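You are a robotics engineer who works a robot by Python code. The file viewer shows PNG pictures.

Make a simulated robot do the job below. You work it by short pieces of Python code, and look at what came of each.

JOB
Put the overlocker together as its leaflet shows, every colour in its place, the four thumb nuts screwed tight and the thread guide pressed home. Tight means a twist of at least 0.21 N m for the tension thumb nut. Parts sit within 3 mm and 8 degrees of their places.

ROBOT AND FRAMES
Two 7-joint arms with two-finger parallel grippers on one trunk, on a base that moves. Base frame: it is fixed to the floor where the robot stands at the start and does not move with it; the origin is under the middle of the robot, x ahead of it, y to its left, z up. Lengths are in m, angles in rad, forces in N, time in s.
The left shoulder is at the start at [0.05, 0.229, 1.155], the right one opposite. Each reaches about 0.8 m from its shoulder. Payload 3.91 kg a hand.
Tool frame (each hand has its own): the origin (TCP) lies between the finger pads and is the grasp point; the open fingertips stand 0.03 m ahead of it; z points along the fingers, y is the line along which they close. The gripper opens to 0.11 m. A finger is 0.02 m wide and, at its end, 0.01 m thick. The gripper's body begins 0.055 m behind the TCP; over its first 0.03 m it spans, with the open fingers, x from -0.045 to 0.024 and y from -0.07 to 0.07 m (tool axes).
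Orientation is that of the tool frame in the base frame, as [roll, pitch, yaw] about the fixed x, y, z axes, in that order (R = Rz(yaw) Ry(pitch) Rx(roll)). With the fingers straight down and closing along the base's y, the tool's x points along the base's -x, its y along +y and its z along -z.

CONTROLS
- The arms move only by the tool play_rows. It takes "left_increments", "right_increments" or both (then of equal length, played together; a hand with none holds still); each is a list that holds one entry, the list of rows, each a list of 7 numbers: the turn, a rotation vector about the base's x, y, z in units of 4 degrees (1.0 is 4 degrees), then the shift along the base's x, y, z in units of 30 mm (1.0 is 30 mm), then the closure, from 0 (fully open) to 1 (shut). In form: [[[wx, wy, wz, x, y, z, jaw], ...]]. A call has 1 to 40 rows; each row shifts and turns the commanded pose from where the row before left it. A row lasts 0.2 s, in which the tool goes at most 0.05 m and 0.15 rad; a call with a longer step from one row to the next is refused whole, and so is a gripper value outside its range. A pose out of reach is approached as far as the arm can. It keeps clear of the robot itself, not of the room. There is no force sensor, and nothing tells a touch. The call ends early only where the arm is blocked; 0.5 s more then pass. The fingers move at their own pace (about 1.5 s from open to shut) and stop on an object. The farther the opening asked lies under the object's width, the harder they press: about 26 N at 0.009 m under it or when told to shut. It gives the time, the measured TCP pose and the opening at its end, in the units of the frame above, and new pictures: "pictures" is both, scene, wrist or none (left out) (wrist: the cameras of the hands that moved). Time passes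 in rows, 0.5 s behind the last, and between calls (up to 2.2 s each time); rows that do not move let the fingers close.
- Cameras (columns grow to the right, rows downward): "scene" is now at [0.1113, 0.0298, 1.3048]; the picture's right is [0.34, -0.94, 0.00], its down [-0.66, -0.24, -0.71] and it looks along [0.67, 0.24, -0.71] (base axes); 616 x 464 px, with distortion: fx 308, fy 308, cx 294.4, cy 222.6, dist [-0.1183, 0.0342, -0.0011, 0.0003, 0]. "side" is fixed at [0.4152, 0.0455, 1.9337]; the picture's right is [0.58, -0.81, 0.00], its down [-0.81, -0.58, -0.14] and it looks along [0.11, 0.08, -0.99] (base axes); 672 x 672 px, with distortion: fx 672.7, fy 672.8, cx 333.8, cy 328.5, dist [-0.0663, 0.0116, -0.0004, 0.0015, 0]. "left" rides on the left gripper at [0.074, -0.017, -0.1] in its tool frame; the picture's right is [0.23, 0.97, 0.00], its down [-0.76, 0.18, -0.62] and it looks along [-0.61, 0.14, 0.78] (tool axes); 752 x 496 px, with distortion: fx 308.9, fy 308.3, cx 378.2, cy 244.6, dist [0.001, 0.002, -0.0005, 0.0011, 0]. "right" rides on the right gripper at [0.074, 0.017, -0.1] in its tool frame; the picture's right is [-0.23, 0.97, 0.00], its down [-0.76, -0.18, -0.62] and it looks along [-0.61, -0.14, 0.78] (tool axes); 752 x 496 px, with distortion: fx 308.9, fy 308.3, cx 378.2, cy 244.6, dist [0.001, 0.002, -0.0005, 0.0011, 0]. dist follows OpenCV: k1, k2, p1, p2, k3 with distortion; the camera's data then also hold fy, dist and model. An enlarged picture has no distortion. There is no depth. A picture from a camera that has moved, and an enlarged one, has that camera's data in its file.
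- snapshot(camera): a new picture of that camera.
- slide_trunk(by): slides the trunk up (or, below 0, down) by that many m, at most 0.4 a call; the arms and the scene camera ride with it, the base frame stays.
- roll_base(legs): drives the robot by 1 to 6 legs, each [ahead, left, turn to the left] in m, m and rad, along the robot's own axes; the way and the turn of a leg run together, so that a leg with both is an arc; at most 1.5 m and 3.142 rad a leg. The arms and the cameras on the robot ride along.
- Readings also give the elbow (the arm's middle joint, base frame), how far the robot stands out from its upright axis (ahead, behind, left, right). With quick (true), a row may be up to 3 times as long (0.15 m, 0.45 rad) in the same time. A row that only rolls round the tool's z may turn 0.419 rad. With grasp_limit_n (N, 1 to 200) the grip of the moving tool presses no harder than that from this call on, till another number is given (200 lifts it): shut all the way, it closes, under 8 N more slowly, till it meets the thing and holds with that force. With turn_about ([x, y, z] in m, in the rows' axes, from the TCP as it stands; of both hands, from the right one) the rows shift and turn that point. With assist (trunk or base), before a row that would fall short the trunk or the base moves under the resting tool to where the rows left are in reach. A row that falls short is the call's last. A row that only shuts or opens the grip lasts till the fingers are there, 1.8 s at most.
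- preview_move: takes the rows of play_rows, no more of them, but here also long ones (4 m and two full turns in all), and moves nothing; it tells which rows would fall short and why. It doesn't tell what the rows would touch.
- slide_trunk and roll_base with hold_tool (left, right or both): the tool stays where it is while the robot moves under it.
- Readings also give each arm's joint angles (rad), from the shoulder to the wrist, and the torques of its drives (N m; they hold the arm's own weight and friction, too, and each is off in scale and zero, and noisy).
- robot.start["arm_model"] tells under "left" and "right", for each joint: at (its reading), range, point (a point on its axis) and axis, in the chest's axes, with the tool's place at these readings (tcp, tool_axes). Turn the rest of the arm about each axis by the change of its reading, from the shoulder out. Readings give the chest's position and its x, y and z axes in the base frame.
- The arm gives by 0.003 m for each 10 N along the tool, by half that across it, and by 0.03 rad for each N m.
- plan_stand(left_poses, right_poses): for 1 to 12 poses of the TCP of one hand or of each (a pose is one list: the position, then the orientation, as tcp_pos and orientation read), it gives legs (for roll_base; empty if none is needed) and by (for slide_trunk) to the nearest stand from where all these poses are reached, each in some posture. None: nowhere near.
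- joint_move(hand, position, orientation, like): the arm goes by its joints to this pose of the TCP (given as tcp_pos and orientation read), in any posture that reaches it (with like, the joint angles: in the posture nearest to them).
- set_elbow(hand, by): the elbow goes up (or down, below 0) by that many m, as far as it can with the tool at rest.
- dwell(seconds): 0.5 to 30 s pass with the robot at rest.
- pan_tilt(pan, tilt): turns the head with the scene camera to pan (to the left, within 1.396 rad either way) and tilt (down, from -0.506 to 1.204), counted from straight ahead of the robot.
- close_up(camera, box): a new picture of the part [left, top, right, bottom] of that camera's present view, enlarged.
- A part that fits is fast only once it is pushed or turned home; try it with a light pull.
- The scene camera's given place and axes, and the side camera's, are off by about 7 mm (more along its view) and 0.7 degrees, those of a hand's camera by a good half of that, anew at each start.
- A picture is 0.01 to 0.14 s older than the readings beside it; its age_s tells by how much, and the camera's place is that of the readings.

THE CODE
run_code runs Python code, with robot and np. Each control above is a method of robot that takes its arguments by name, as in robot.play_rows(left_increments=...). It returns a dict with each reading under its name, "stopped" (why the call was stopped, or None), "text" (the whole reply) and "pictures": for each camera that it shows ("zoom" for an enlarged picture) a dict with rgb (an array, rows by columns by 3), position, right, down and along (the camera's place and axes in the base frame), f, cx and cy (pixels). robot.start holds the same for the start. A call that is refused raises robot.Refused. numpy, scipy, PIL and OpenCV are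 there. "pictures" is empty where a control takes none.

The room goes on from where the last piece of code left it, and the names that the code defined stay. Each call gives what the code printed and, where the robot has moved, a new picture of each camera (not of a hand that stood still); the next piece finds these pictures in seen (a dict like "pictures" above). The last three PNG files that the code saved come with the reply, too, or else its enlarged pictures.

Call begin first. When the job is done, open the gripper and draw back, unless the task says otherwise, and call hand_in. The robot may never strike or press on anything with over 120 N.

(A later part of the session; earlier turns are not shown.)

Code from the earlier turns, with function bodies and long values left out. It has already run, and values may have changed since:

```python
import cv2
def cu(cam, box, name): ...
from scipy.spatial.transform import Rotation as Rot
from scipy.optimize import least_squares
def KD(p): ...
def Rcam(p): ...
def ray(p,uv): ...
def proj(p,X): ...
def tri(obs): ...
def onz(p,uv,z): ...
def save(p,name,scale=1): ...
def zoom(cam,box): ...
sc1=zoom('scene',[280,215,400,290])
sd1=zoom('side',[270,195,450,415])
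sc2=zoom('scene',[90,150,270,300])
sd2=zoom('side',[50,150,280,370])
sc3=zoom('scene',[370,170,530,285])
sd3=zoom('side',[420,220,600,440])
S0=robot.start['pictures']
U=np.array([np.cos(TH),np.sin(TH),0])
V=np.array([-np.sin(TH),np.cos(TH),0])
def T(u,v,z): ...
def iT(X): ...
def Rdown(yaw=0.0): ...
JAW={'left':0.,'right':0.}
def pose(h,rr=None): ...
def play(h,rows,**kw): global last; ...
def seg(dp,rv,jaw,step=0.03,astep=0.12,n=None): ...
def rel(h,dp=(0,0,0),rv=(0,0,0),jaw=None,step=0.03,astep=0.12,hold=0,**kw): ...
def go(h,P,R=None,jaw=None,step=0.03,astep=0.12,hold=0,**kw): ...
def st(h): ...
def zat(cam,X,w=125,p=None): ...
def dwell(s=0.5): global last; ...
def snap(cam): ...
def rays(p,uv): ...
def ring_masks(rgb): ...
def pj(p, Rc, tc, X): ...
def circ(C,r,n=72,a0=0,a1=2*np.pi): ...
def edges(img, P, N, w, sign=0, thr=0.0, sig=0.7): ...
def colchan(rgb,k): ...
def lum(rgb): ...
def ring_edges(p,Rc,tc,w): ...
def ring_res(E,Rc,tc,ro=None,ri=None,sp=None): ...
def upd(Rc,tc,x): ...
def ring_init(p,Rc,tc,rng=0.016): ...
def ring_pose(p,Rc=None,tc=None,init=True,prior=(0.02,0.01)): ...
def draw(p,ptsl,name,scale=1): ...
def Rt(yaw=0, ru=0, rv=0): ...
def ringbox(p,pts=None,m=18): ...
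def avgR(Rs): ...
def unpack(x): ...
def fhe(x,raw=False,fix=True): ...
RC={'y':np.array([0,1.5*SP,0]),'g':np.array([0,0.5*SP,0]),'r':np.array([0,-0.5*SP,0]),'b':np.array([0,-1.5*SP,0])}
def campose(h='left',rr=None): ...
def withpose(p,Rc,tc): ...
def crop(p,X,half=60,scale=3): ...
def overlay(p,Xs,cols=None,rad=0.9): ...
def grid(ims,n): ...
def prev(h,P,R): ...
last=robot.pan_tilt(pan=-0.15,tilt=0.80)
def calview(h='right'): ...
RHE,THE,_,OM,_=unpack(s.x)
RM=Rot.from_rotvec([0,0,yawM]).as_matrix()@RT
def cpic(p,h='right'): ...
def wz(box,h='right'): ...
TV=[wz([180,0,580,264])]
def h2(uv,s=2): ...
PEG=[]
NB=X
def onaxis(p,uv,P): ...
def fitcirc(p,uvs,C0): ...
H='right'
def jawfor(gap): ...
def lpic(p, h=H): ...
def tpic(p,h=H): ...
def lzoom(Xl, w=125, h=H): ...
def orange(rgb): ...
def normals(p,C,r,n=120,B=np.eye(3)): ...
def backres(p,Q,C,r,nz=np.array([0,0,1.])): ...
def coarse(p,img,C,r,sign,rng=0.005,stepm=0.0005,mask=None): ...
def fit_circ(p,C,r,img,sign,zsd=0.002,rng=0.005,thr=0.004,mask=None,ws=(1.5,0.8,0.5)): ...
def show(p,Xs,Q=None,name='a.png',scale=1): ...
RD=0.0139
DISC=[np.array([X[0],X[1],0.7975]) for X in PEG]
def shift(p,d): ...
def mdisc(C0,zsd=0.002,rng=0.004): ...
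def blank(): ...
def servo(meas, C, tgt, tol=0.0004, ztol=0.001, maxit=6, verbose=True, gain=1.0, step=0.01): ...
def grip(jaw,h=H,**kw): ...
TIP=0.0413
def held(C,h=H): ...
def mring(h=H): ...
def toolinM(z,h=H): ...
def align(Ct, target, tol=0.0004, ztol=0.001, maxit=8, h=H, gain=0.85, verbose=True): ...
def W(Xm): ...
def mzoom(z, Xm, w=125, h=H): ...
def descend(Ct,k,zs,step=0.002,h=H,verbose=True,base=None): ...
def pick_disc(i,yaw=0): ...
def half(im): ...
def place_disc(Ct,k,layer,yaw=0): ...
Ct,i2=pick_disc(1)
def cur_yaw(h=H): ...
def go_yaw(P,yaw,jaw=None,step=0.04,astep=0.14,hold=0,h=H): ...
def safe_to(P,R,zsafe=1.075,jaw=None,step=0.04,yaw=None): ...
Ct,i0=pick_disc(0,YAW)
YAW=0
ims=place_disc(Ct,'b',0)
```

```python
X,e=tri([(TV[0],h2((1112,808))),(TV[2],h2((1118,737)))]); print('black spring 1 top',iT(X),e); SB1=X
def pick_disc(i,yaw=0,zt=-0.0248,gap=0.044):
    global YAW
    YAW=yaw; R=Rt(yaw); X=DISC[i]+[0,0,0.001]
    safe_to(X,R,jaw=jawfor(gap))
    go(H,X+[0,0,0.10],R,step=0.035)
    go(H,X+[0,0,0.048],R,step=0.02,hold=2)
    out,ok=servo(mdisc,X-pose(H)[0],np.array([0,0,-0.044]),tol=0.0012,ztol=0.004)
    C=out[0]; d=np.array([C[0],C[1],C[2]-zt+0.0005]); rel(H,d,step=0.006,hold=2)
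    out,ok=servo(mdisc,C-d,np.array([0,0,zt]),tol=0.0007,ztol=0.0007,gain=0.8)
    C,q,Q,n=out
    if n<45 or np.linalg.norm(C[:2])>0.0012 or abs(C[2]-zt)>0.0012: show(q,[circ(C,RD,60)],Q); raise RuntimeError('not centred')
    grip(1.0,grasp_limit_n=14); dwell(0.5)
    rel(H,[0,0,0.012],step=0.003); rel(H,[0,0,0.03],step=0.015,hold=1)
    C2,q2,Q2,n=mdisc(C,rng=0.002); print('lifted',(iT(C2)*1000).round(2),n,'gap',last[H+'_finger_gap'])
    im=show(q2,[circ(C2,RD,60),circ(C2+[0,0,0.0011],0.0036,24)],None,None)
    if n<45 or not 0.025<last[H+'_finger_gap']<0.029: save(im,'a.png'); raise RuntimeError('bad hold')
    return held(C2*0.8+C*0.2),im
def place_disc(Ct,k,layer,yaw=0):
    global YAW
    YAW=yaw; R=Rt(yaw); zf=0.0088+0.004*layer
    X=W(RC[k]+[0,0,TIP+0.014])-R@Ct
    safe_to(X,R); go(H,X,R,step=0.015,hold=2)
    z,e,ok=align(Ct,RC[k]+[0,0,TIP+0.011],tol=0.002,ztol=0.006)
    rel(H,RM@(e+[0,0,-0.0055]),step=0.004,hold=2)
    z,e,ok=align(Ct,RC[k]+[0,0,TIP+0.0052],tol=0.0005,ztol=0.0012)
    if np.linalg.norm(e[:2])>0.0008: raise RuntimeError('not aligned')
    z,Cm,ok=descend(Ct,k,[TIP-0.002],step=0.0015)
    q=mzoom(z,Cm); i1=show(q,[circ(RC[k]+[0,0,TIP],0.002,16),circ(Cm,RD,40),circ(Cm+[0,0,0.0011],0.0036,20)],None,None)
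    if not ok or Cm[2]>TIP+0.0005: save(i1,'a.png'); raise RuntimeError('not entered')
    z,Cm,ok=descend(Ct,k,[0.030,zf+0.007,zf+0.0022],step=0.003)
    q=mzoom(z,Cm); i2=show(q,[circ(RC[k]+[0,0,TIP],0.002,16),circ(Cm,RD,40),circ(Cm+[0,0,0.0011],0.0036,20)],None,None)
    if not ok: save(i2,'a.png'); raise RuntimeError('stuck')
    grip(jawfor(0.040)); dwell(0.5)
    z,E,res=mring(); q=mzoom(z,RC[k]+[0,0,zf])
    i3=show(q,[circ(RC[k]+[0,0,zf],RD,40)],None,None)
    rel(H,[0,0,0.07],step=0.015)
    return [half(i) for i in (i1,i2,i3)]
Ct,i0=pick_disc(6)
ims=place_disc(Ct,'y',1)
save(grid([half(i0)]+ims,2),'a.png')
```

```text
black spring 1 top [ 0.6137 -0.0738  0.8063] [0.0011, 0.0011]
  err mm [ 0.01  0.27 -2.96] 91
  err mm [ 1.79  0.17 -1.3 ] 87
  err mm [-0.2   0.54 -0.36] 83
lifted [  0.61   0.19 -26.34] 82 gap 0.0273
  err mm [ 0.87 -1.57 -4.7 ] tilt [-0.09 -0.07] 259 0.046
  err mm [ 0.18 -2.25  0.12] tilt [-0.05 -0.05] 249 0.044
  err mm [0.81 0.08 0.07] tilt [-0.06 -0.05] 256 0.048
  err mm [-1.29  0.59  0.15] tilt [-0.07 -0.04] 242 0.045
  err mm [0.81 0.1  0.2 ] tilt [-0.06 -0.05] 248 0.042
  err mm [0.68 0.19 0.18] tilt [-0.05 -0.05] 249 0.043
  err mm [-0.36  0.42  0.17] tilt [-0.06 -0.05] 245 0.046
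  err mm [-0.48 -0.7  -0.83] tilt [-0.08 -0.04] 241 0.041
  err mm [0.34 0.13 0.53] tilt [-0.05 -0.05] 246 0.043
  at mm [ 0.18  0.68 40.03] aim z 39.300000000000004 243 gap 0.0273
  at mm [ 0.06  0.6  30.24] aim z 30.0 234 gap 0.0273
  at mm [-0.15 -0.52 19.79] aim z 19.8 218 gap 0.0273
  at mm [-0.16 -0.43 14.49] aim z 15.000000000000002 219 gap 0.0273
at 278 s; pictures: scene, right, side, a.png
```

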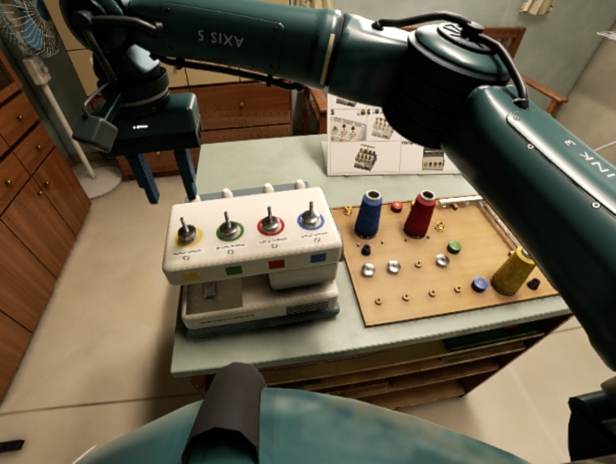

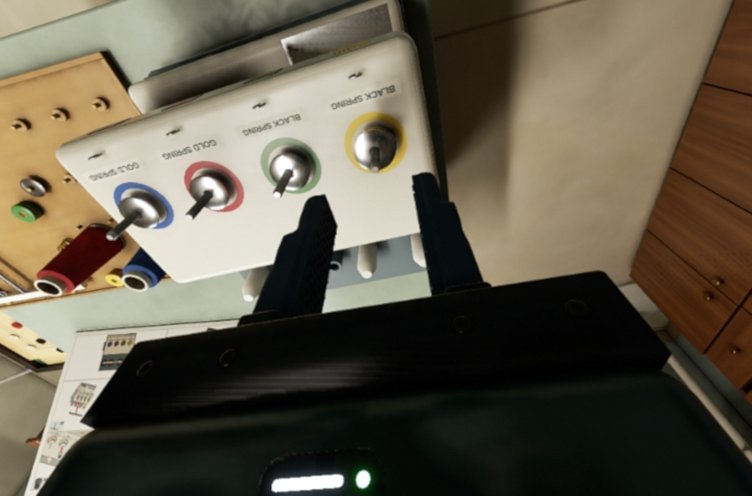

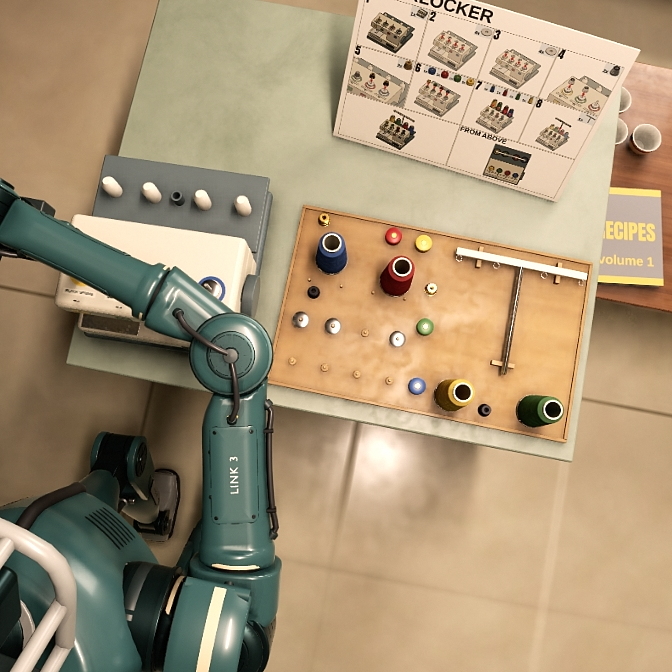

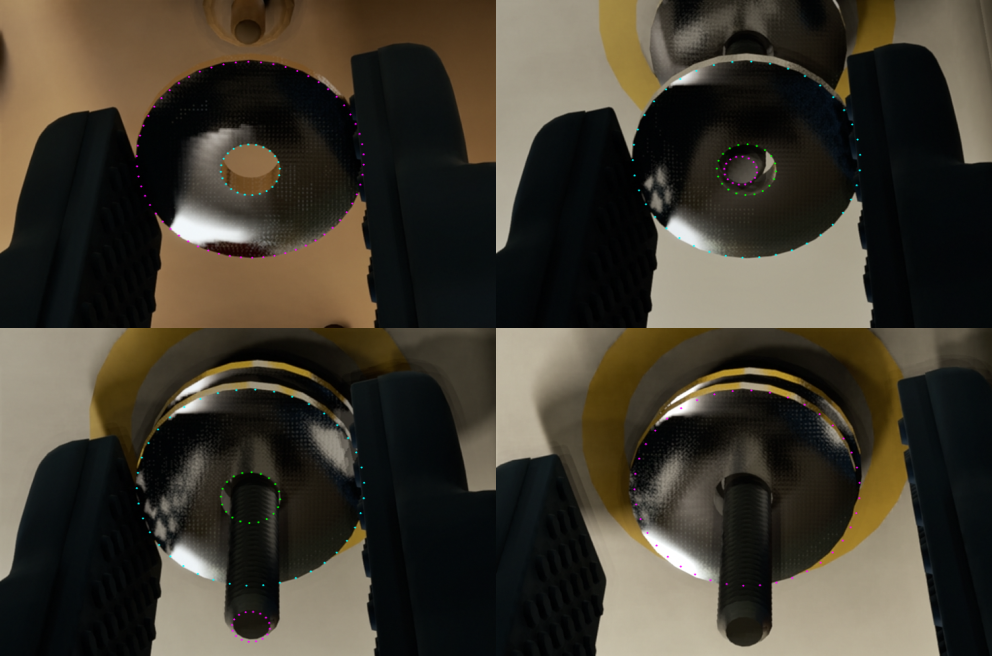

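```python
Ct,i0=pick_disc(7,gap=0.042)
ims=place_disc(Ct,'g',1)
Ct,i1=pick_disc(5)
ims2=place_disc(Ct,'r',1)
save(grid([half(i0)]+ims+[half(i1)]+ims2,4),'a.png',0.8)
```

```text
err mm [-1.72  1.84 -0.97] 84
  err mm [ 0.01  0.26 -1.29] 82
  err mm [-0.38 -1.   -0.61] 81
  err mm [-0.23 -0.12 -0.6 ] 76
lifted [  0.79  -0.08 -26.89] 80 gap 0.0271
  err mm [ 2.61 -2.35 -2.58] tilt [0.09 0.18] 229 0.038
  err mm [-0.25  0.44 -2.61] tilt [0.03 0.16] 250 0.04
  err mm [-0.89  0.32 -0.8 ] tilt [0.08 0.13] 220 0.038
  err mm [0.18 0.15 0.25] tilt [0.08 0.14] 217 0.036
  at mm [ 0.14  0.51 39.92] aim z 39.300000000000004 189 gap 0.0271
  at mm [-0.28 -0.27 29.22] aim z 30.0 186 gap 0.0271
  at mm [-0.29 -0.27 20.48] aim z 19.8 161 gap 0.0271
  at mm [-0.26 -0.06 16.02] aim z 15.000000000000002 166 gap 0.0271
  err mm [-2.44  1.86 -2.29] 90
  err mm [-0.22 -1.14 -2.92] 99
  err mm [ 0.23  0.83 -2.48] 79
  err mm [0.9  0.71 0.17] 80
  err mm [ 0.98 -0.2   0.05] 80
  err mm [ 0.11 -0.2   0.83] 80
  err mm [-0.2  -0.24  0.42] 76
lifted [  0.51   0.12 -25.7 ] 93 gap 0.0274
  err mm [ 0.18 -2.38 -3.08] tilt [-0.29 -0.15] 255 0.043
  err mm [-0.81  0.34 -3.62] tilt [-0.27 -0.11] 230 0.042
  err mm [ 0.66  0.35 -1.82] tilt [-0.42 -0.14] 239 0.043
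  err mm [-0.58 -0.33 -0.65] tilt [-0.28 -0.1 ] 219 0.041
  err mm [ 0.44 -0.6  -0.6 ] tilt [-0.28 -0.09] 217 0.041
  err mm [ 0.56  0.52 -0.59] tilt [-0.27 -0.1 ] 223 0.043
  err mm [-0.57 -0.37 -0.52] tilt [-0.28 -0.09] 244 0.043
  err mm [-0.55 -0.3  -0.56] tilt [-0.23 -0.13] 213 0.043
  err mm [-0.41  0.8  -0.55] tilt [-0.23 -0.12] 217 0.039
  err mm [ 0.42 -0.38 -0.54] tilt [-0.27 -0.13] 248 0.042
  at mm [ 0.99 -0.39 39.47] aim z 39.300000000000004 206 gap 0.0274
  at mm [-0.1  -0.02 30.01] aim z 30.0 193 gap 0.0274
  at mm [-0.16 -0.05 20.44] aim z 19.8 169 gap 0.0274
  at mm [-0.19 -0.2  14.24] aim z 15.000000000000002 173 gap 0.0274
at 339 s; pictures: scene, right, side, a.png
```

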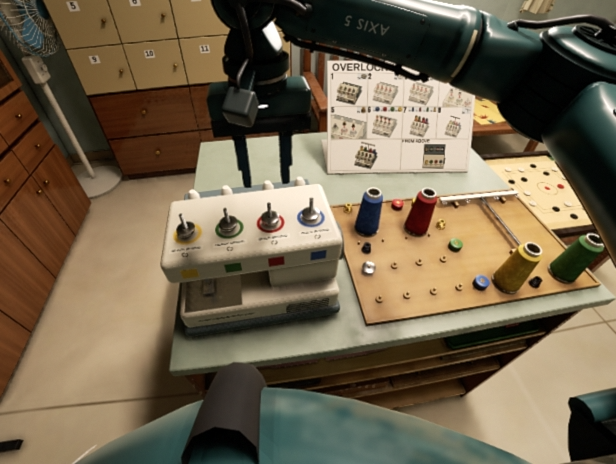

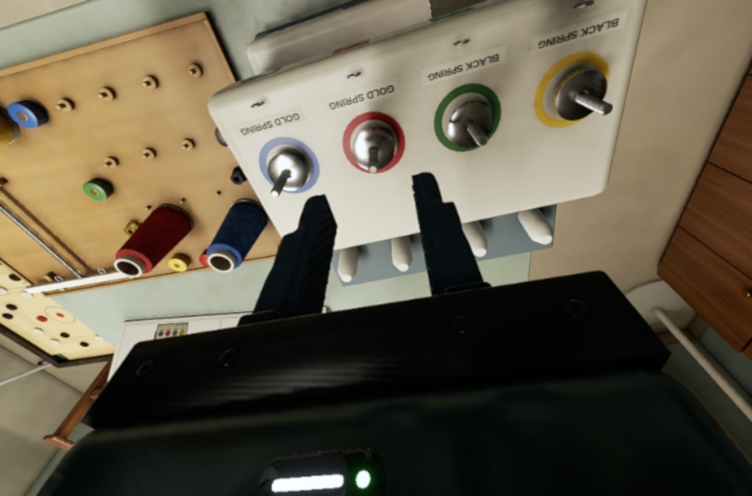

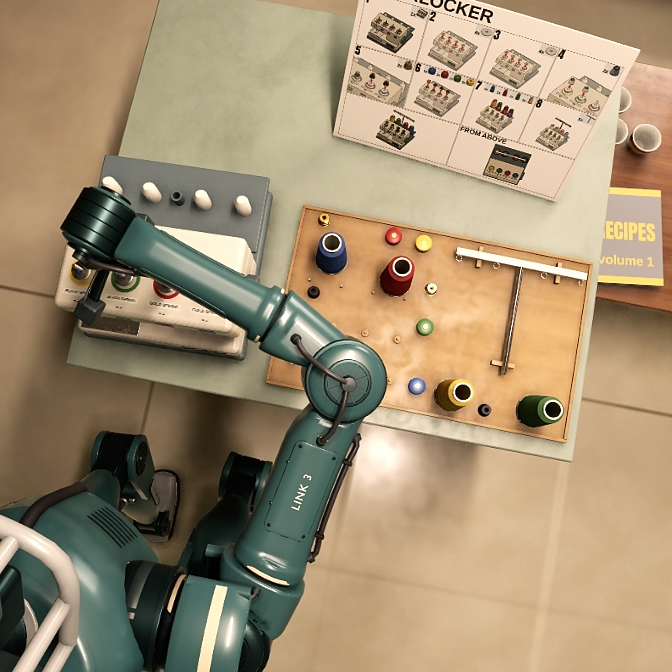

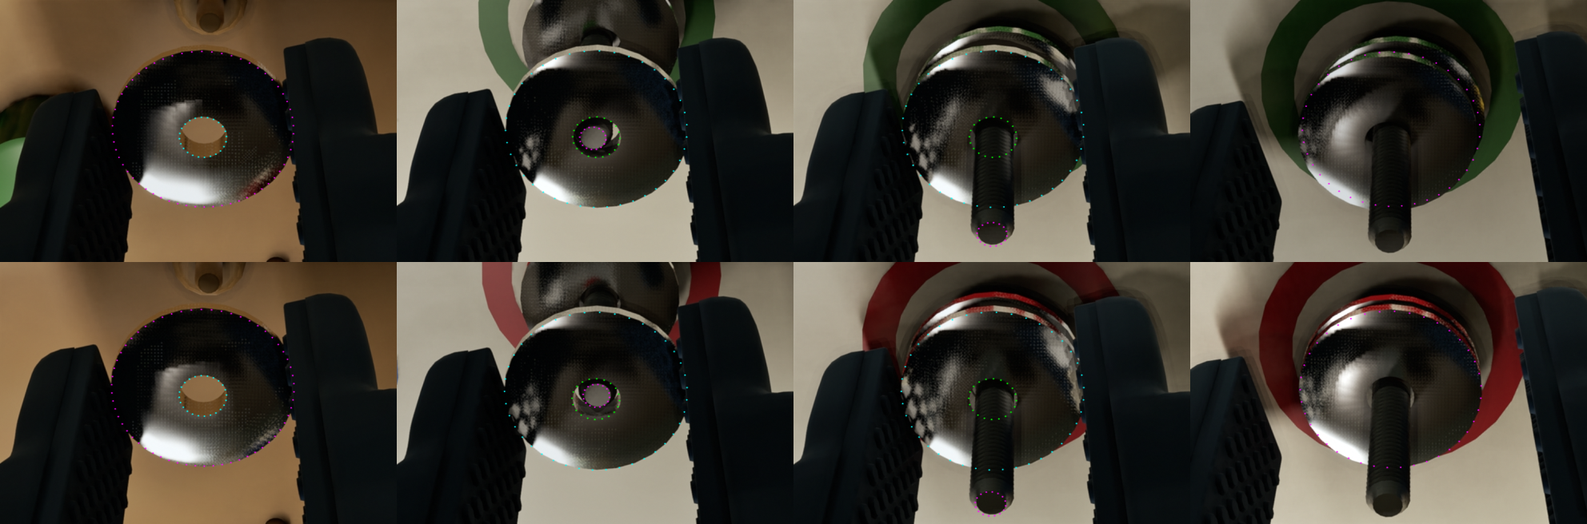

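```python
def align(Ct,target,tol=0.0004,ztol=0.001,maxit=8,h=H,gain=0.75,verbose=True):
    for it in range(maxit):
        z,E,res=mring(h); Pm,Rtm=toolinM(z,h); e=target-(Pm+Rtm@Ct)
        tilt=np.degrees(Rtm[:2,2])
        if verbose: print('  err mm',(e*1000).round(2),'tilt',tilt.round(2),len(res),np.median(np.abs(res)).round(3))
        if np.linalg.norm(e[:2])<tol and abs(e[2])<ztol: return z,e,True
        if it==maxit-1: break
        if np.linalg.norm(e)>0.012 or len(res)<70: raise RuntimeError('large error')
        d=e.copy()
        if abs(d[2])<0.6*ztol: d[2]=0
        rel(h,RM@d*(1 if np.linalg.norm(d)>0.002 else gain),step=0.005,hold=2)
    return z,e,False
Ct,i0=pick_disc(4,-270,gap=0.040)
ims=place_disc(Ct,'b',1)
save(grid([half(i0)]+ims,4),'a.png',0.8)
safe_to(T(0.60,-0.12,1.075),None,yaw=0)
go(H,T(0.60,-0.12,0.99),Rt(0)); dwell(); 
TW=[wz([190,60,590,324])]; save(TW[0],'b.png',2)
save(zat('scene',W([0,0,0.01]),170),'c.png',1.5)
```

```text
err mm [-0.3  -2.53 -3.2 ] 97
  err mm [-0.17  0.78  0.09] 95
  err mm [-0.06 -0.03 -0.64] 80
lifted [ -0.32   0.78 -26.78] 65 gap 0.0273
  err mm [ 0.56  0.34 -1.74] tilt [-0.12  0.09] 219 0.042
  err mm [-1.03 -0.32 -0.58] tilt [-0.11  0.08] 217 0.043
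  err mm [-1.19 -1.26 -0.55] tilt [-0.13  0.08] 210 0.046
  err mm [ 0.58 -0.04 -0.55] tilt [-0.11  0.09] 213 0.045
  err mm [ 0.57 -0.04 -0.45] tilt [-0.12  0.08] 211 0.045
  err mm [-0.4   0.08 -1.49] tilt [-0.12  0.09] 219 0.043
  err mm [-0.41 -0.02 -0.42] tilt [-0.13  0.08] 206 0.042
  at mm [ 0.21 -0.2  39.5 ] aim z 39.300000000000004 175 gap 0.0273
  at mm [ 0.37  0.68 30.19] aim z 30.0 178 gap 0.0273
  at mm [ 0.02  0.04 18.84] aim z 19.8 125 gap 0.0273
  at mm [-0.05  0.06 15.59] aim z 15.000000000000002 129 gap 0.0273
at 380 s; pictures: scene, right, side, a.png, b.png, c.png
```

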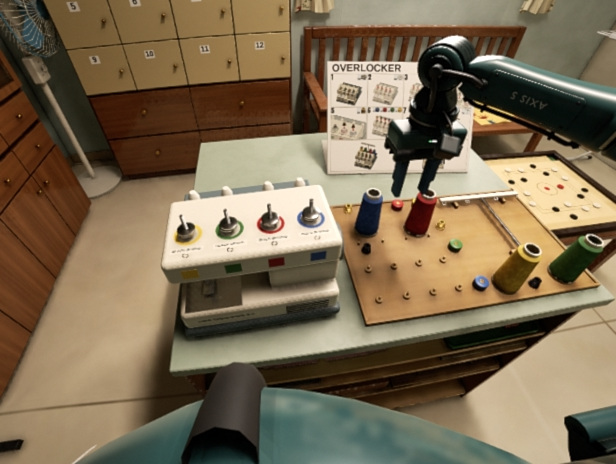

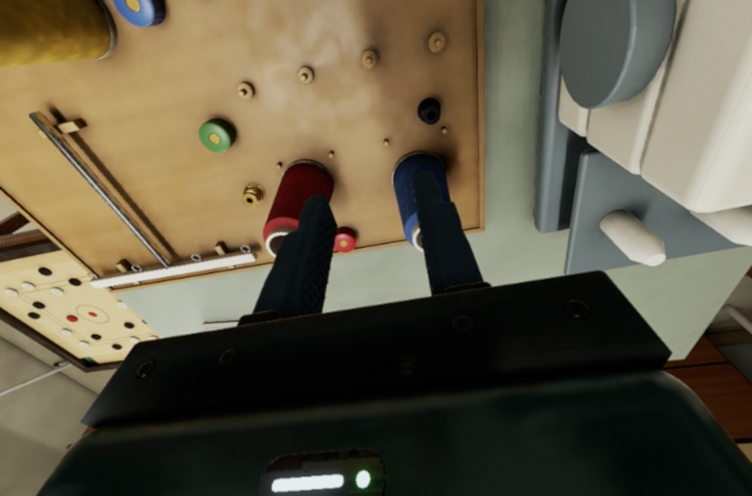

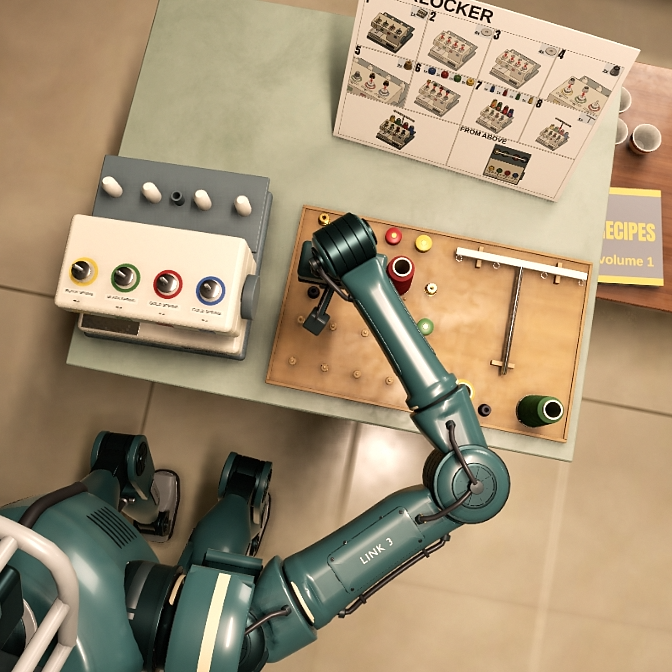

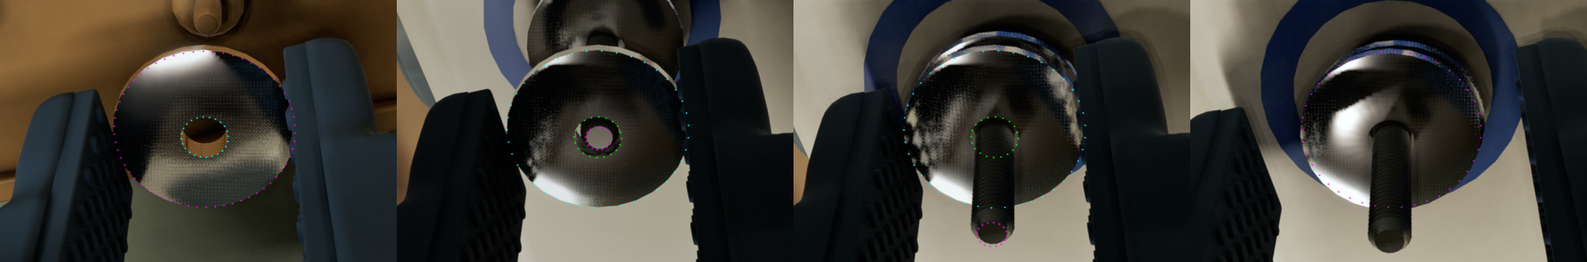

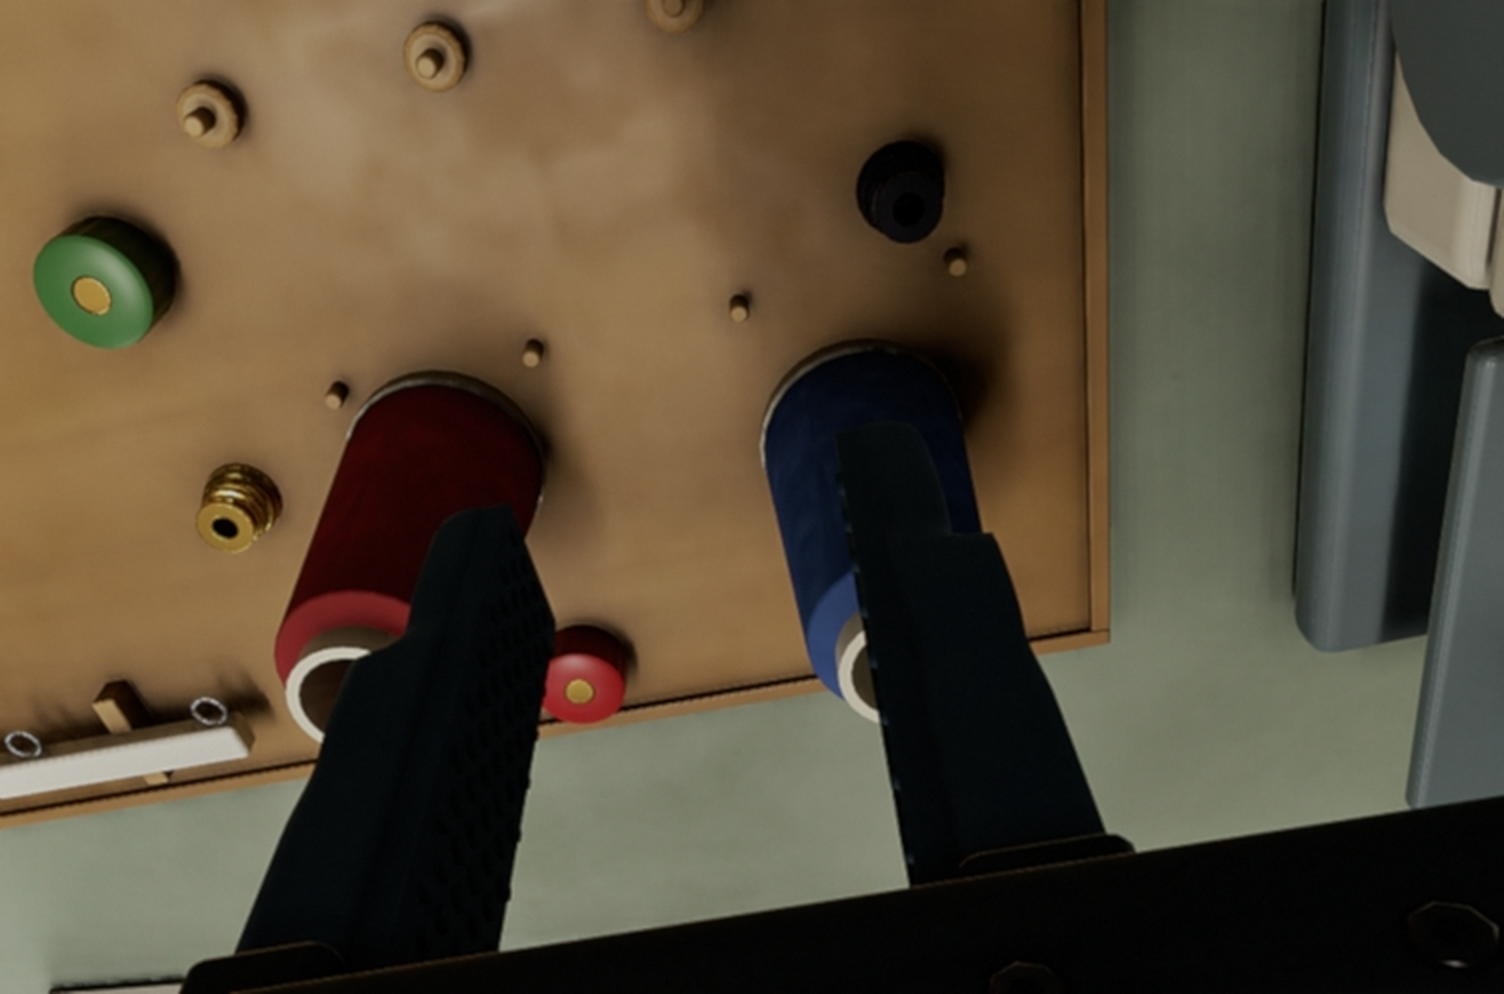

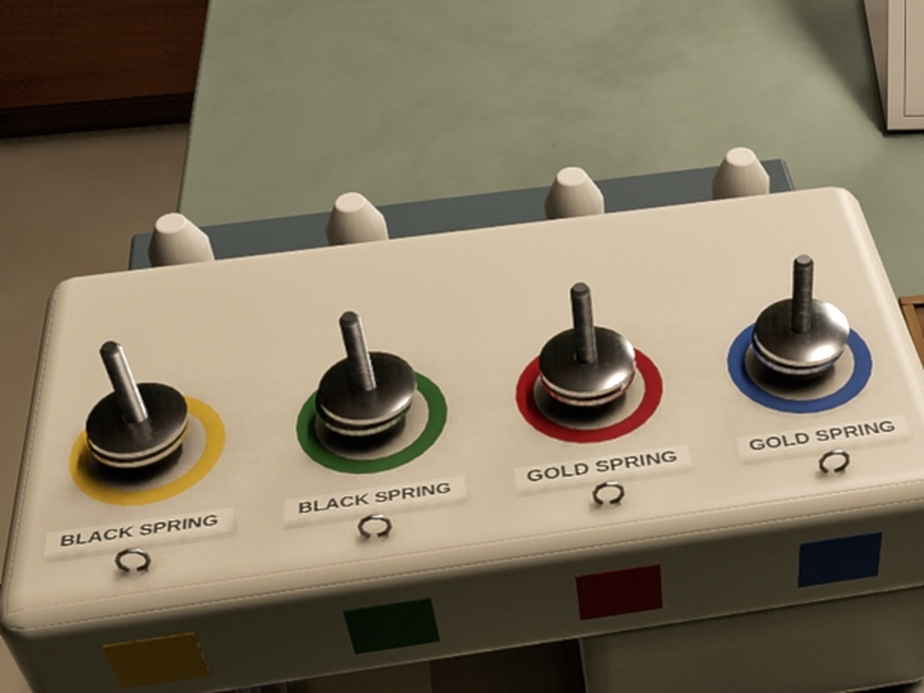

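```python
def refit_cam(obs):
    def mk(p,x): return withpose(p,Rot.from_rotvec(x[:3]).as_matrix()@Rcam(p),p['position']+x[3:])
    def f(x): return np.r_[np.concatenate([(proj(mk(p,x),X)[0]-uv)/p['f']*1000 for p,uv,X in obs]),x[:3]/0.02*0.5,x[3:]/0.01*0.5]
    s=least_squares(f,np.zeros(6),x_scale=0.001); print('rms mrad',np.sqrt(np.mean(s.fun**2)),s.x)
    return lambda p:mk(p,s.x)
order=[4,5,6,7,0,1,2,3]
PEG[4][2]=0.8028
o_side=[(sd1,uv,PEG[i]) for uv,i in zip([(155,380),(254,399),(352,419),(451,438),(129,505),(228,525),(327,546),(427,565)],order)]
o_side+=[(sd2,uv,W(RC[k]+[0,0,TIP])) for uv,k in zip([(74,353),(202,373),(330,392),(458,411)],'ygrb')]+[(sd2,uv,W(RC[k])) for uv,k in zip([(103,371),(226,390),(349,408),(473,428)],'ygrb')]+[(sd3,(49,504),NB)]
o_sc=[(sc1,uv,PEG[i]) for uv,i in zip([(83,185),(211,177),(338,170),(464,163),(97,318),(236,309),(372,301),(508,292)],order)]
o_sc+=[(sc2,uv,W(RC[k]+[0,0,TIP])) for uv,k in zip([(107,104),(222,96),(337,87),(448,78)],'ygrb')]+[(sc2,uv,W(RC[k])) for uv,k in zip([(133,160),(246,150),(354,141),(460,132)],'ygrb')]+[(sc3,(113,354),NB)]
fS=refit_cam(o_side); fC=refit_cam(o_sc)
d1,d2,d3=fS(sd1),fS(sd2),fS(sd3); c1,c2,c3=fC(sc1),fC(sc2),fC(sc3)
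POS={}
def rep(n,obs):
    X,e=tri(obs); POS[n]=X; print(n,iT(X),e)
rep('nut_g',[(c1,(540,105)),(d1,(536,401)),(TW[0],h2((92,296)))])
rep('nut_b',[(c3,(113,354)),(d3,(49,504))])
rep('nut_r',[(d1,(439,123)),(TW[0],h2((579,691)))])
rep('sb1',[(c1,(100,95)),(d1,(193,293)),(TW[0],h2((908,208)))])
rep('sg2',[(c1,(497,7)),(d1,(555,283)),(TW[0],h2((225,527)))])
rep('sb2',[(c3,(325,362)),(d3,(261,579))])
rep('cone_y',[(c3,(268,243)),(d3,(190,524))]); rep('cone_g',[(c3,(527,228)),(d3,(466,578))])
rep('gT',[(c3,(195,92)),(d3,(368,143))]); rep('gE',[(c3,(308,277)),(d3,(315,468))])
for k,a,b in zip('ygrb',[(203,68),(293,62),(405,54),(491,47)],[(166,110),(285,127),(439,148),(560,166)]): rep('pin_'+k,[(c2,a),(d2,b)]); print('    in machine frame',RM.T@(POS['pin_'+k]-OM))
zc=(POS['cone_y'][2]+POS['cone_g'][2])/2
for n,uv,zz in [('cone_b',(250,147),zc),('cone_r',(464,220),zc),('nut_y',(530,146),0.806),('sg1',(226,68),0.8063),('peg',(181,259),0.797)]:
    POS[n]=onz(d1,uv,zz); print(n,iT(POS[n]))
for n,uv,zz in [('headFR',(535,545),0.9657),('headBR',(572,279),0.9657),('plateBR',(641,101),0.85),('wheel',(615,385),0.90),('wheel2',(597,510),0.90)]:
    print(n,iT(onz(d2,uv,zz)))
print('cone top r',np.linalg.norm(onz(d1,(278,147),zc)-POS['cone_b']),'thread r',np.linalg.norm(onz(d1,(291,152),zc-0.008)[:2]-POS['cone_b'][:2]),'base r',np.linalg.norm(onz(d1,(298,195),0.79)[:2]-POS['cone_b'][:2]))
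blank()
```

```text
rms mrad 0.30789663175617715 [-0.0048 -0.0097 -0.0021  0.0018 -0.0041 -0.0005]
rms mrad 0.7304673367442179 [ 0.0092 -0.004  -0.0031  0.0013  0.0009  0.0067]
nut_g [ 0.5893 -0.2719  0.8054] [0.0004, 0.0008, 0.0011]
nut_b [ 0.4877 -0.2734  0.8056] [0.0004, 0.0004]
nut_r [ 0.7391 -0.1926  0.7996] [0.0005, 0.0005]
sb1 [ 0.6141 -0.0731  0.8068] [0.0003, 0.001, 0.0011]
sg2 [ 0.6576 -0.2719  0.8042] [0.0005, 0.001, 0.0014]
sb2 [ 0.4688 -0.3943  0.807 ] [0.0005, 0.0005]
cone_y [ 0.4835 -0.3341  0.8981] [0.0001, 0.0001]
cone_g [ 0.4818 -0.4769  0.8973] [0.0004, 0.0004]
gT [ 0.7234 -0.4188  0.8055] [0.0006, 0.0006]
gE [ 0.5345 -0.4154  0.8064] [0.0001, 0.0001]
pin_y [0.7051 0.2742 0.9259] [0.0007, 0.0007]
    in machine frame [ 0.1554  0.1076 -0.0398]
pin_g [0.7079 0.2088 0.9249] [0.0007, 0.0007]
    in machine frame [ 0.1561  0.0421 -0.0408]
pin_r [0.7121 0.1249 0.9236] [0.0, 0.0]
    in machine frame [ 0.1576 -0.0419 -0.0421]
pin_b [0.7142 0.0586 0.9241] [0.0006, 0.0006]
    in machine frame [ 0.1575 -0.1082 -0.0416]
cone_b [ 0.6788 -0.0929  0.8977]
cone_r [ 0.6609 -0.209   0.8977]
nut_y [ 0.7337 -0.245   0.806 ]
sg1 [ 0.7468 -0.0671  0.8063]
peg [ 0.6349 -0.062   0.797 ]
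headFR [0.5028 0.0222 0.9657]
headBR [0.6426 0.0316 0.9657]
plateBR [0.7853 0.0336 0.85  ]
wheel [0.6049 0.0079 0.9   ]
wheel2 [0.535  0.0039 0.9   ]
cone top r 0.014574824920853761 thread r 0.021558555905034502 base r 0.028262812281430003
at 380 s; pictures: z.png
```

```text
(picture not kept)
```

```python
go(H,T(0.54,-0.15,0.97),Rt(0,0,-15),jaw=0.0)
go(H,T(0.535,-0.15,0.87),Rt(0,0,-35)); dwell(); st(H)
p=cpic(snap(H))
LV=[cpic(zat(H,POS[n]-[0,0,0.009],100,p)) for n in ('sb1','sg2','nut_g')]
def bright(im,g=0.5): return (255*(im/255.)**g).astype(np.uint8)
save(grid([bright(crop(LV[0],POS['sb1']-[0,0,0.009],150,2)['rgb'],0.45),crop(LV[1],POS['sg2']-[0,0,0.009],150,2)['rgb'],crop(LV[2],POS['nut_g']-[0,0,0.009],300,1)['rgb']],3),'a.png',0.85)
```

```text
right t 383.0 uvz [ 0.5353 -0.1522  0.8691] rv(uvz) deg [  0.21 -35.18   0.1 ] gap 0.1093 q [1.169, 1.321, -1.616, 2.199, -2.508, 0.974, -1.944] tau [8.15, 1.47, 4.78, 2.18, -0.13, -0.32, -0.16]
at 383 s; pictures: scene, right, side, a.png
```

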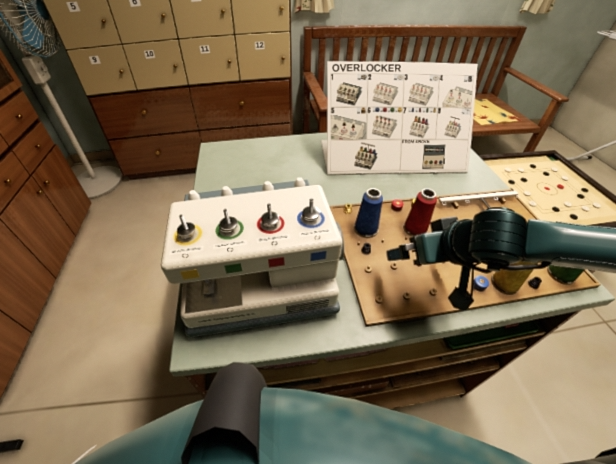

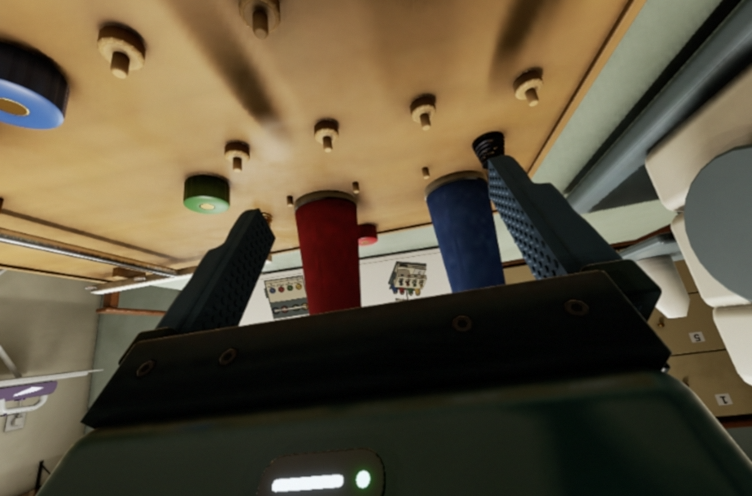

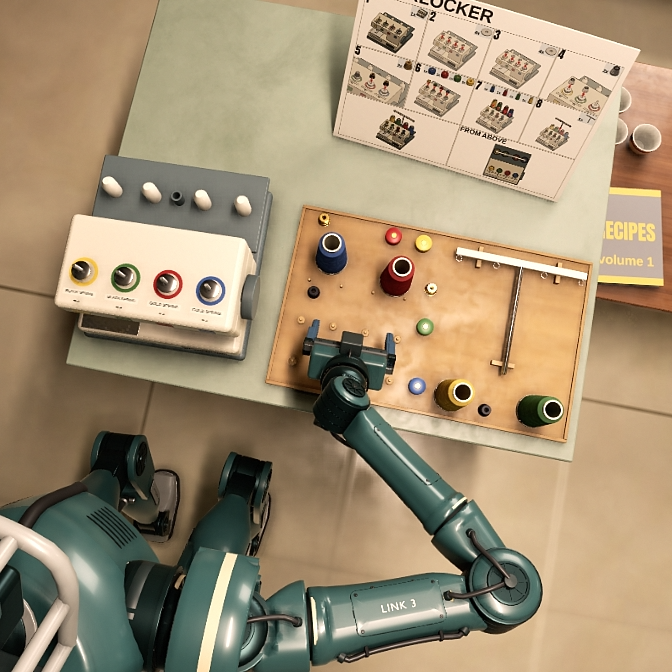

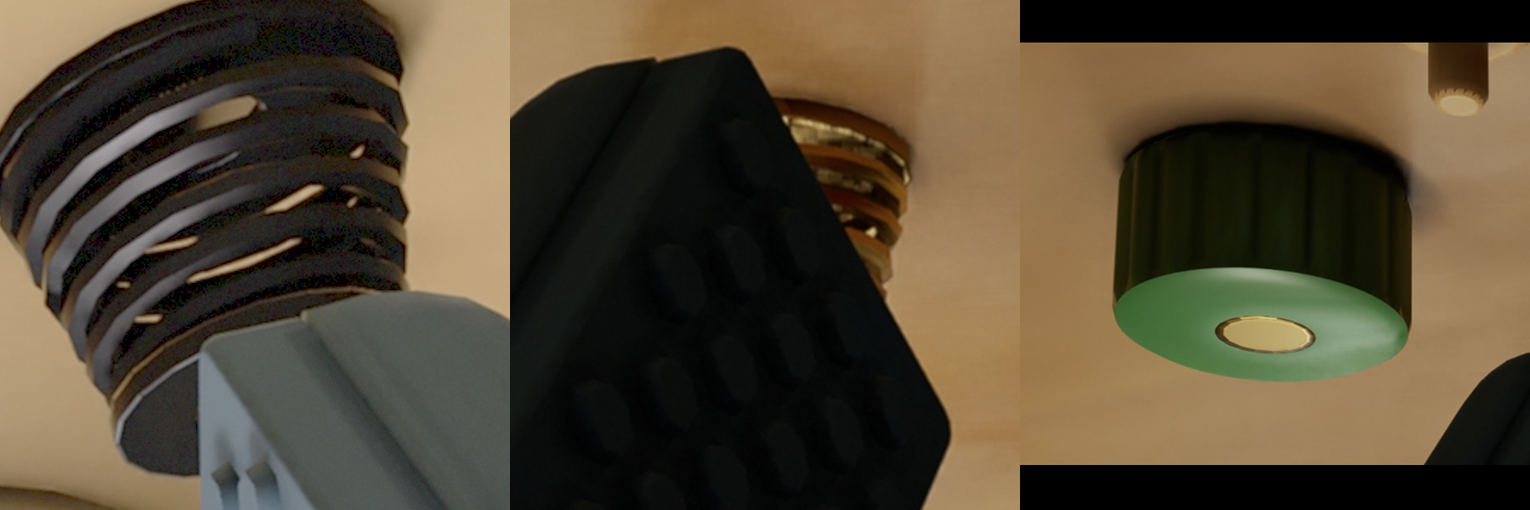

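```python
go(H,T(0.55,-0.105,0.865),Rt(0,0,-35),step=0.02); dwell(); st(H)
p=cpic(snap(H)); q=cpic(zat(H,POS['sb1']-[0,0,0.009],100,p)); LV.append(q)
q2=crop(q,POS['sb1']-[0,0,0.009],220,2); q2['rgb']=bright(q2['rgb'],0.5); save(q2,'a.png'); LV.append(q2)
def boxpts(x0,x1,y0,y1,z0,z1,d=0.005):
    g=[np.linspace(a,b,max(2,int(np.ceil(abs(b-a)/d))+1)) for a,b in((x0,x1),(y0,y1),(z0,z1))]
    G=np.stack(np.meshgrid(*g,indexing='ij'),-1); m=np.zeros(G.shape[:3],bool); m[[0,-1]]=True; m[:,[0,-1]]=True; m[:,:,[0,-1]]=True
    return G[m]
def gpts(gap):
    F=[]
    for s in(1,-1):
        F+=[boxpts(-0.01,0.01,s*gap/2,s*(gap/2+0.011),0.012,0.03,0.004),boxpts(-0.012,0.012,s*gap/2,s*(gap/2+0.017),-0.055,0.012)]
    B=[boxpts(-0.032,0.026,-0.07,0.07,-0.125,-0.055),boxpts(-0.045,-0.03,-0.025,0.025,-0.125,-0.055),boxpts(0.06,0.105,-0.005,0.045,-0.14,-0.088),boxpts(0.02,0.1,0,0.035,-0.17,-0.125)]
    B+=[circ(np.array([0,0,z]),0.05 if z<-0.14 else 0.04,30) for z in np.arange(-0.125,-0.25,-0.01)]
    return np.concatenate(F),np.concatenate(B)
def d_cyl(P,c,r0,r1,z0,z1):
    t=np.clip((P[:,2]-z0)/(z1-z0),0,1); dr=np.linalg.norm(P[:,:2]-c[:2],axis=1)-(r0+(r1-r0)*t); dz=np.maximum(z0-P[:,2],P[:,2]-z1)
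    return np.where((dr>0)|(dz>0),np.hypot(np.maximum(dr,0),np.maximum(dz,0)),np.maximum(dr,dz))
def d_box(P,lo,hi):
    Pm=(P-OM)@RM; d=np.maximum(np.array(lo)-Pm,Pm-np.array(hi)); return np.where((d>0).any(1),np.linalg.norm(np.maximum(d,0),axis=1),d.max(1))
GONE=set()
def clear(P,skip=()):
    D={}
    for n,X in POS.items():
        if n in GONE or n in skip: continue
        if n.startswith('cone'): D[n]=np.minimum(d_cyl(P,X,0.0285,0.0216,X[2]-0.11,X[2]-0.008),d_cyl(P,X,0.0148,0.0148,X[2]-0.01,X[2])).min()
        elif n.startswith('nut'): D[n]=d_cyl(P,X,0.015,0.015,0.787,0.806).min()
        elif n[:2] in('sb','sg'): D[n]=d_cyl(P,X,0.0105,0.0075,0.787,0.807).min()
        elif n.startswith('pin'): D[n]=d_cyl(P,X,0.012,0.008,0.85,0.926).min()
        elif n=='peg': D[n]=d_cyl(P,X,0.0025,0.0025,0.787,0.798).min()
    D['head']=d_box(P,[-0.055,-0.138,-0.18],[0.087,0.138,0]).min(); D['wheel']=d_box(P,[-0.025,-0.160,-0.10],[0.05,-0.13,-0.025]).min()
    D['plate']=d_box(P,[0.08,-0.138,-0.18],[0.232,0.138,-0.105]).min(); D['base']=d_box(P,[-0.1,-0.15,-0.19],[0.21,0.15,-0.15]).min()
    k=min(D,key=D.get); return D[k],k
def Ry(yaw,tilt): return Rt(yaw)@Rot.from_rotvec([0,np.radians(tilt),0]).as_matrix()
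def search(n,tipz,gap,tilts=(0,),top=6):
    F,B=gpts(gap); out=[]
    for tilt in tilts:
        for yaw in range(-300,41,10):
            R=Ry(yaw,tilt); tip=np.array([POS[n][0],POS[n][1],tipz]); P=tip-R@[0,0,0.03]
            b=clear(P+B@R.T,(n,)); f=clear(P+F@R.T,(n,))
            out.append((round(min(b[0],f[0]*2)*1000,1),yaw,tilt,b[1],round(b[0]*1000,1),f[1],round(f[0]*1000,1)))
    out.sort(reverse=True); print(n); [print('   ',o) for o in out[:top]]
POS['nut_r']=onz(d1,(439,123),0.8056)
for n in ('sb1','sb2','sg1','sg2'): search(n,0.791,0.030)
for n in ('nut_y','nut_g','nut_r','nut_b'): search(n,0.793,0.040)
```

```text
right t 384.5 uvz [ 0.5495 -0.1037  0.8669] rv(uvz) deg [  0.21 -35.18   0.1 ] gap 0.1093 q [1.21, 1.155, -1.648, 2.18, -2.541, 1.087, -1.838] tau [9.48, 1.65, 4.63, 2.43, -0.18, -0.31, -0.14]
sb1
    (np.float64(6.4), -170, 0, 'wheel', np.float64(6.4), 'peg', np.float64(12.2))
    (np.float64(5.6), -180, 0, 'wheel', np.float64(5.6), 'peg', np.float64(9.1))
    (np.float64(3.8), -160, 0, 'wheel', np.float64(3.8), 'peg', np.float64(15.3))
    (np.float64(1.5), -190, 0, 'wheel', np.float64(1.5), 'peg', np.float64(6.2))
    (np.float64(0.8), -210, 0, 'wheel', np.float64(11.2), 'peg', np.float64(0.4))
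    (np.float64(-0.2), -10, 0, 'cone_b', np.float64(-0.2), 'peg', np.float64(6.2))
sb2
    (np.float64(10.9), -90, 0, 'cone_y', np.float64(10.9), 'cone_y', np.float64(21.1))
    (np.float64(10.9), -100, 0, 'cone_y', np.float64(10.9), 'cone_y', np.float64(23.9))
    (np.float64(10.6), -120, 0, 'cone_g', np.float64(10.6), 'cone_y', np.float64(20.4))
    (np.float64(9.7), -110, 0, 'cone_g', np.float64(9.7), 'cone_y', np.float64(23.2))
    (np.float64(8.2), -80, 0, 'cone_y', np.float64(8.2), 'cone_y', np.float64(17.6))
    (np.float64(3.0), -70, 0, 'cone_y', np.float64(3.0), 'cone_y', np.float64(12.5))
sg1
    (np.float64(14.0), -10, 0, 'cone_b', np.float64(14.0), 'cone_b', np.float64(23.7))
    (np.float64(12.9), 0, 0, 'cone_b', np.float64(12.9), 'cone_b', np.float64(29.0))
    (np.float64(11.3), 40, 0, 'cone_b', np.float64(11.3), 'cone_b', np.float64(29.7))
    (np.float64(11.3), 30, 0, 'cone_b', np.float64(11.3), 'cone_b', np.float64(32.9))
    (np.float64(11.3), 20, 0, 'cone_b', np.float64(11.3), 'cone_b', np.float64(35.3))
    (np.float64(11.3), 10, 0, 'cone_b', np.float64(11.3), 'cone_b', np.float64(32.4))
sg2
    (np.float64(11.3), -80, 0, 'cone_r', np.float64(11.3), 'nut_g', np.float64(20.4))
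    (np.float64(11.3), -90, 0, 'cone_r', np.float64(11.3), 'nut_g', np.float64(21.5))
    (np.float64(11.3), -100, 0, 'cone_r', np.float64(11.3), 'nut_g', np.float64(20.4))
    (np.float64(11.3), -110, 0, 'cone_r', np.float64(11.3), 'nut_g', np.float64(19.3))
    (np.float64(9.5), -70, 0, 'cone_r', np.float64(9.5), 'cone_r', np.float64(18.9))
    (np.float64(7.7), -120, 0, 'cone_r', np.float64(7.7), 'cone_r', np.float64(17.1))
nut_y
    (np.float64(19.1), -60, 0, 'cone_r', np.float64(19.1), 'nut_r', np.float64(17.8))
    (np.float64(18.5), -50, 0, 'cone_r', np.float64(18.5), 'nut_r', np.float64(12.2))
    (np.float64(13.3), -40, 0, 'cone_r', np.float64(13.3), 'nut_r', np.float64(7.1))
    (np.float64(11.5), -220, 0, 'cone_r', np.float64(11.5), 'nut_r', np.float64(7.1))
    (np.float64(10.3), -70, 0, 'cone_r', np.float64(10.3), 'nut_r', np.float64(22.1))
    (np.float64(10.2), 0, 0, 'cone_r', np.float64(13.3), 'nut_r', np.float64(5.1))
nut_g
    (np.float64(31.3), -170, 0, 'cone_r', np.float64(31.3), 'cone_r', np.float64(43.6))
    (np.float64(23.3), -180, 0, 'cone_r', np.float64(23.3), 'cone_r', np.float64(38.0))
    (np.float64(21.5), 10, 0, 'cone_r', np.float64(21.5), 'cone_r', np.float64(43.6))
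    (np.float64(21.4), -290, 0, 'cone_r', np.float64(21.4), 'sg2', np.float64(22.2))
    (np.float64(19.9), -160, 0, 'cone_r', np.float64(19.9), 'sg2', np.float64(44.5))
    (np.float64(19.9), -280, 0, 'cone_r', np.float64(19.9), 'sg2', np.float64(23.0))
nut_r
    (np.float64(13.3), 40, 0, 'cone_r', np.float64(13.3), 'nut_y', np.float64(11.3))
    (np.float64(13.0), 30, 0, 'cone_r', np.float64(13.3), 'nut_y', np.float64(6.5))
    (np.float64(10.2), 0, 0, 'cone_r', np.float64(13.3), 'nut_y', np.float64(5.1))
    (np.float64(10.2), -10, 0, 'cone_r', np.float64(16.9), 'nut_y', np.float64(5.1))
    (np.float64(10.0), 20, 0, 'cone_r', np.float64(13.3), 'nut_y', np.float64(5.0))
    (np.float64(10.0), 10, 0, 'cone_r', np.float64(13.3), 'nut_y', np.float64(5.0))
nut_b
    (np.float64(12.3), -270, 0, 'cone_y', np.float64(12.3), 'cone_y', np.float64(24.3))
    (np.float64(12.1), -280, 0, 'cone_y', np.float64(12.1), 'cone_y', np.float64(23.4))
    (np.float64(10.7), -260, 0, 'cone_y', np.float64(10.7), 'cone_y', np.float64(20.4))
    (np.float64(10.1), -290, 0, 'cone_y', np.float64(10.1), 'cone_y', np.float64(19.7))
    (np.float64(7.3), -250, 0, 'cone_y', np.float64(7.3), 'cone_y', np.float64(16.7))
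    (np.float64(6.3), -300, 0, 'cone_y', np.float64(6.3), 'cone_y', np.float64(15.8))
at 384 s; pictures: scene, right, side, a.png
```

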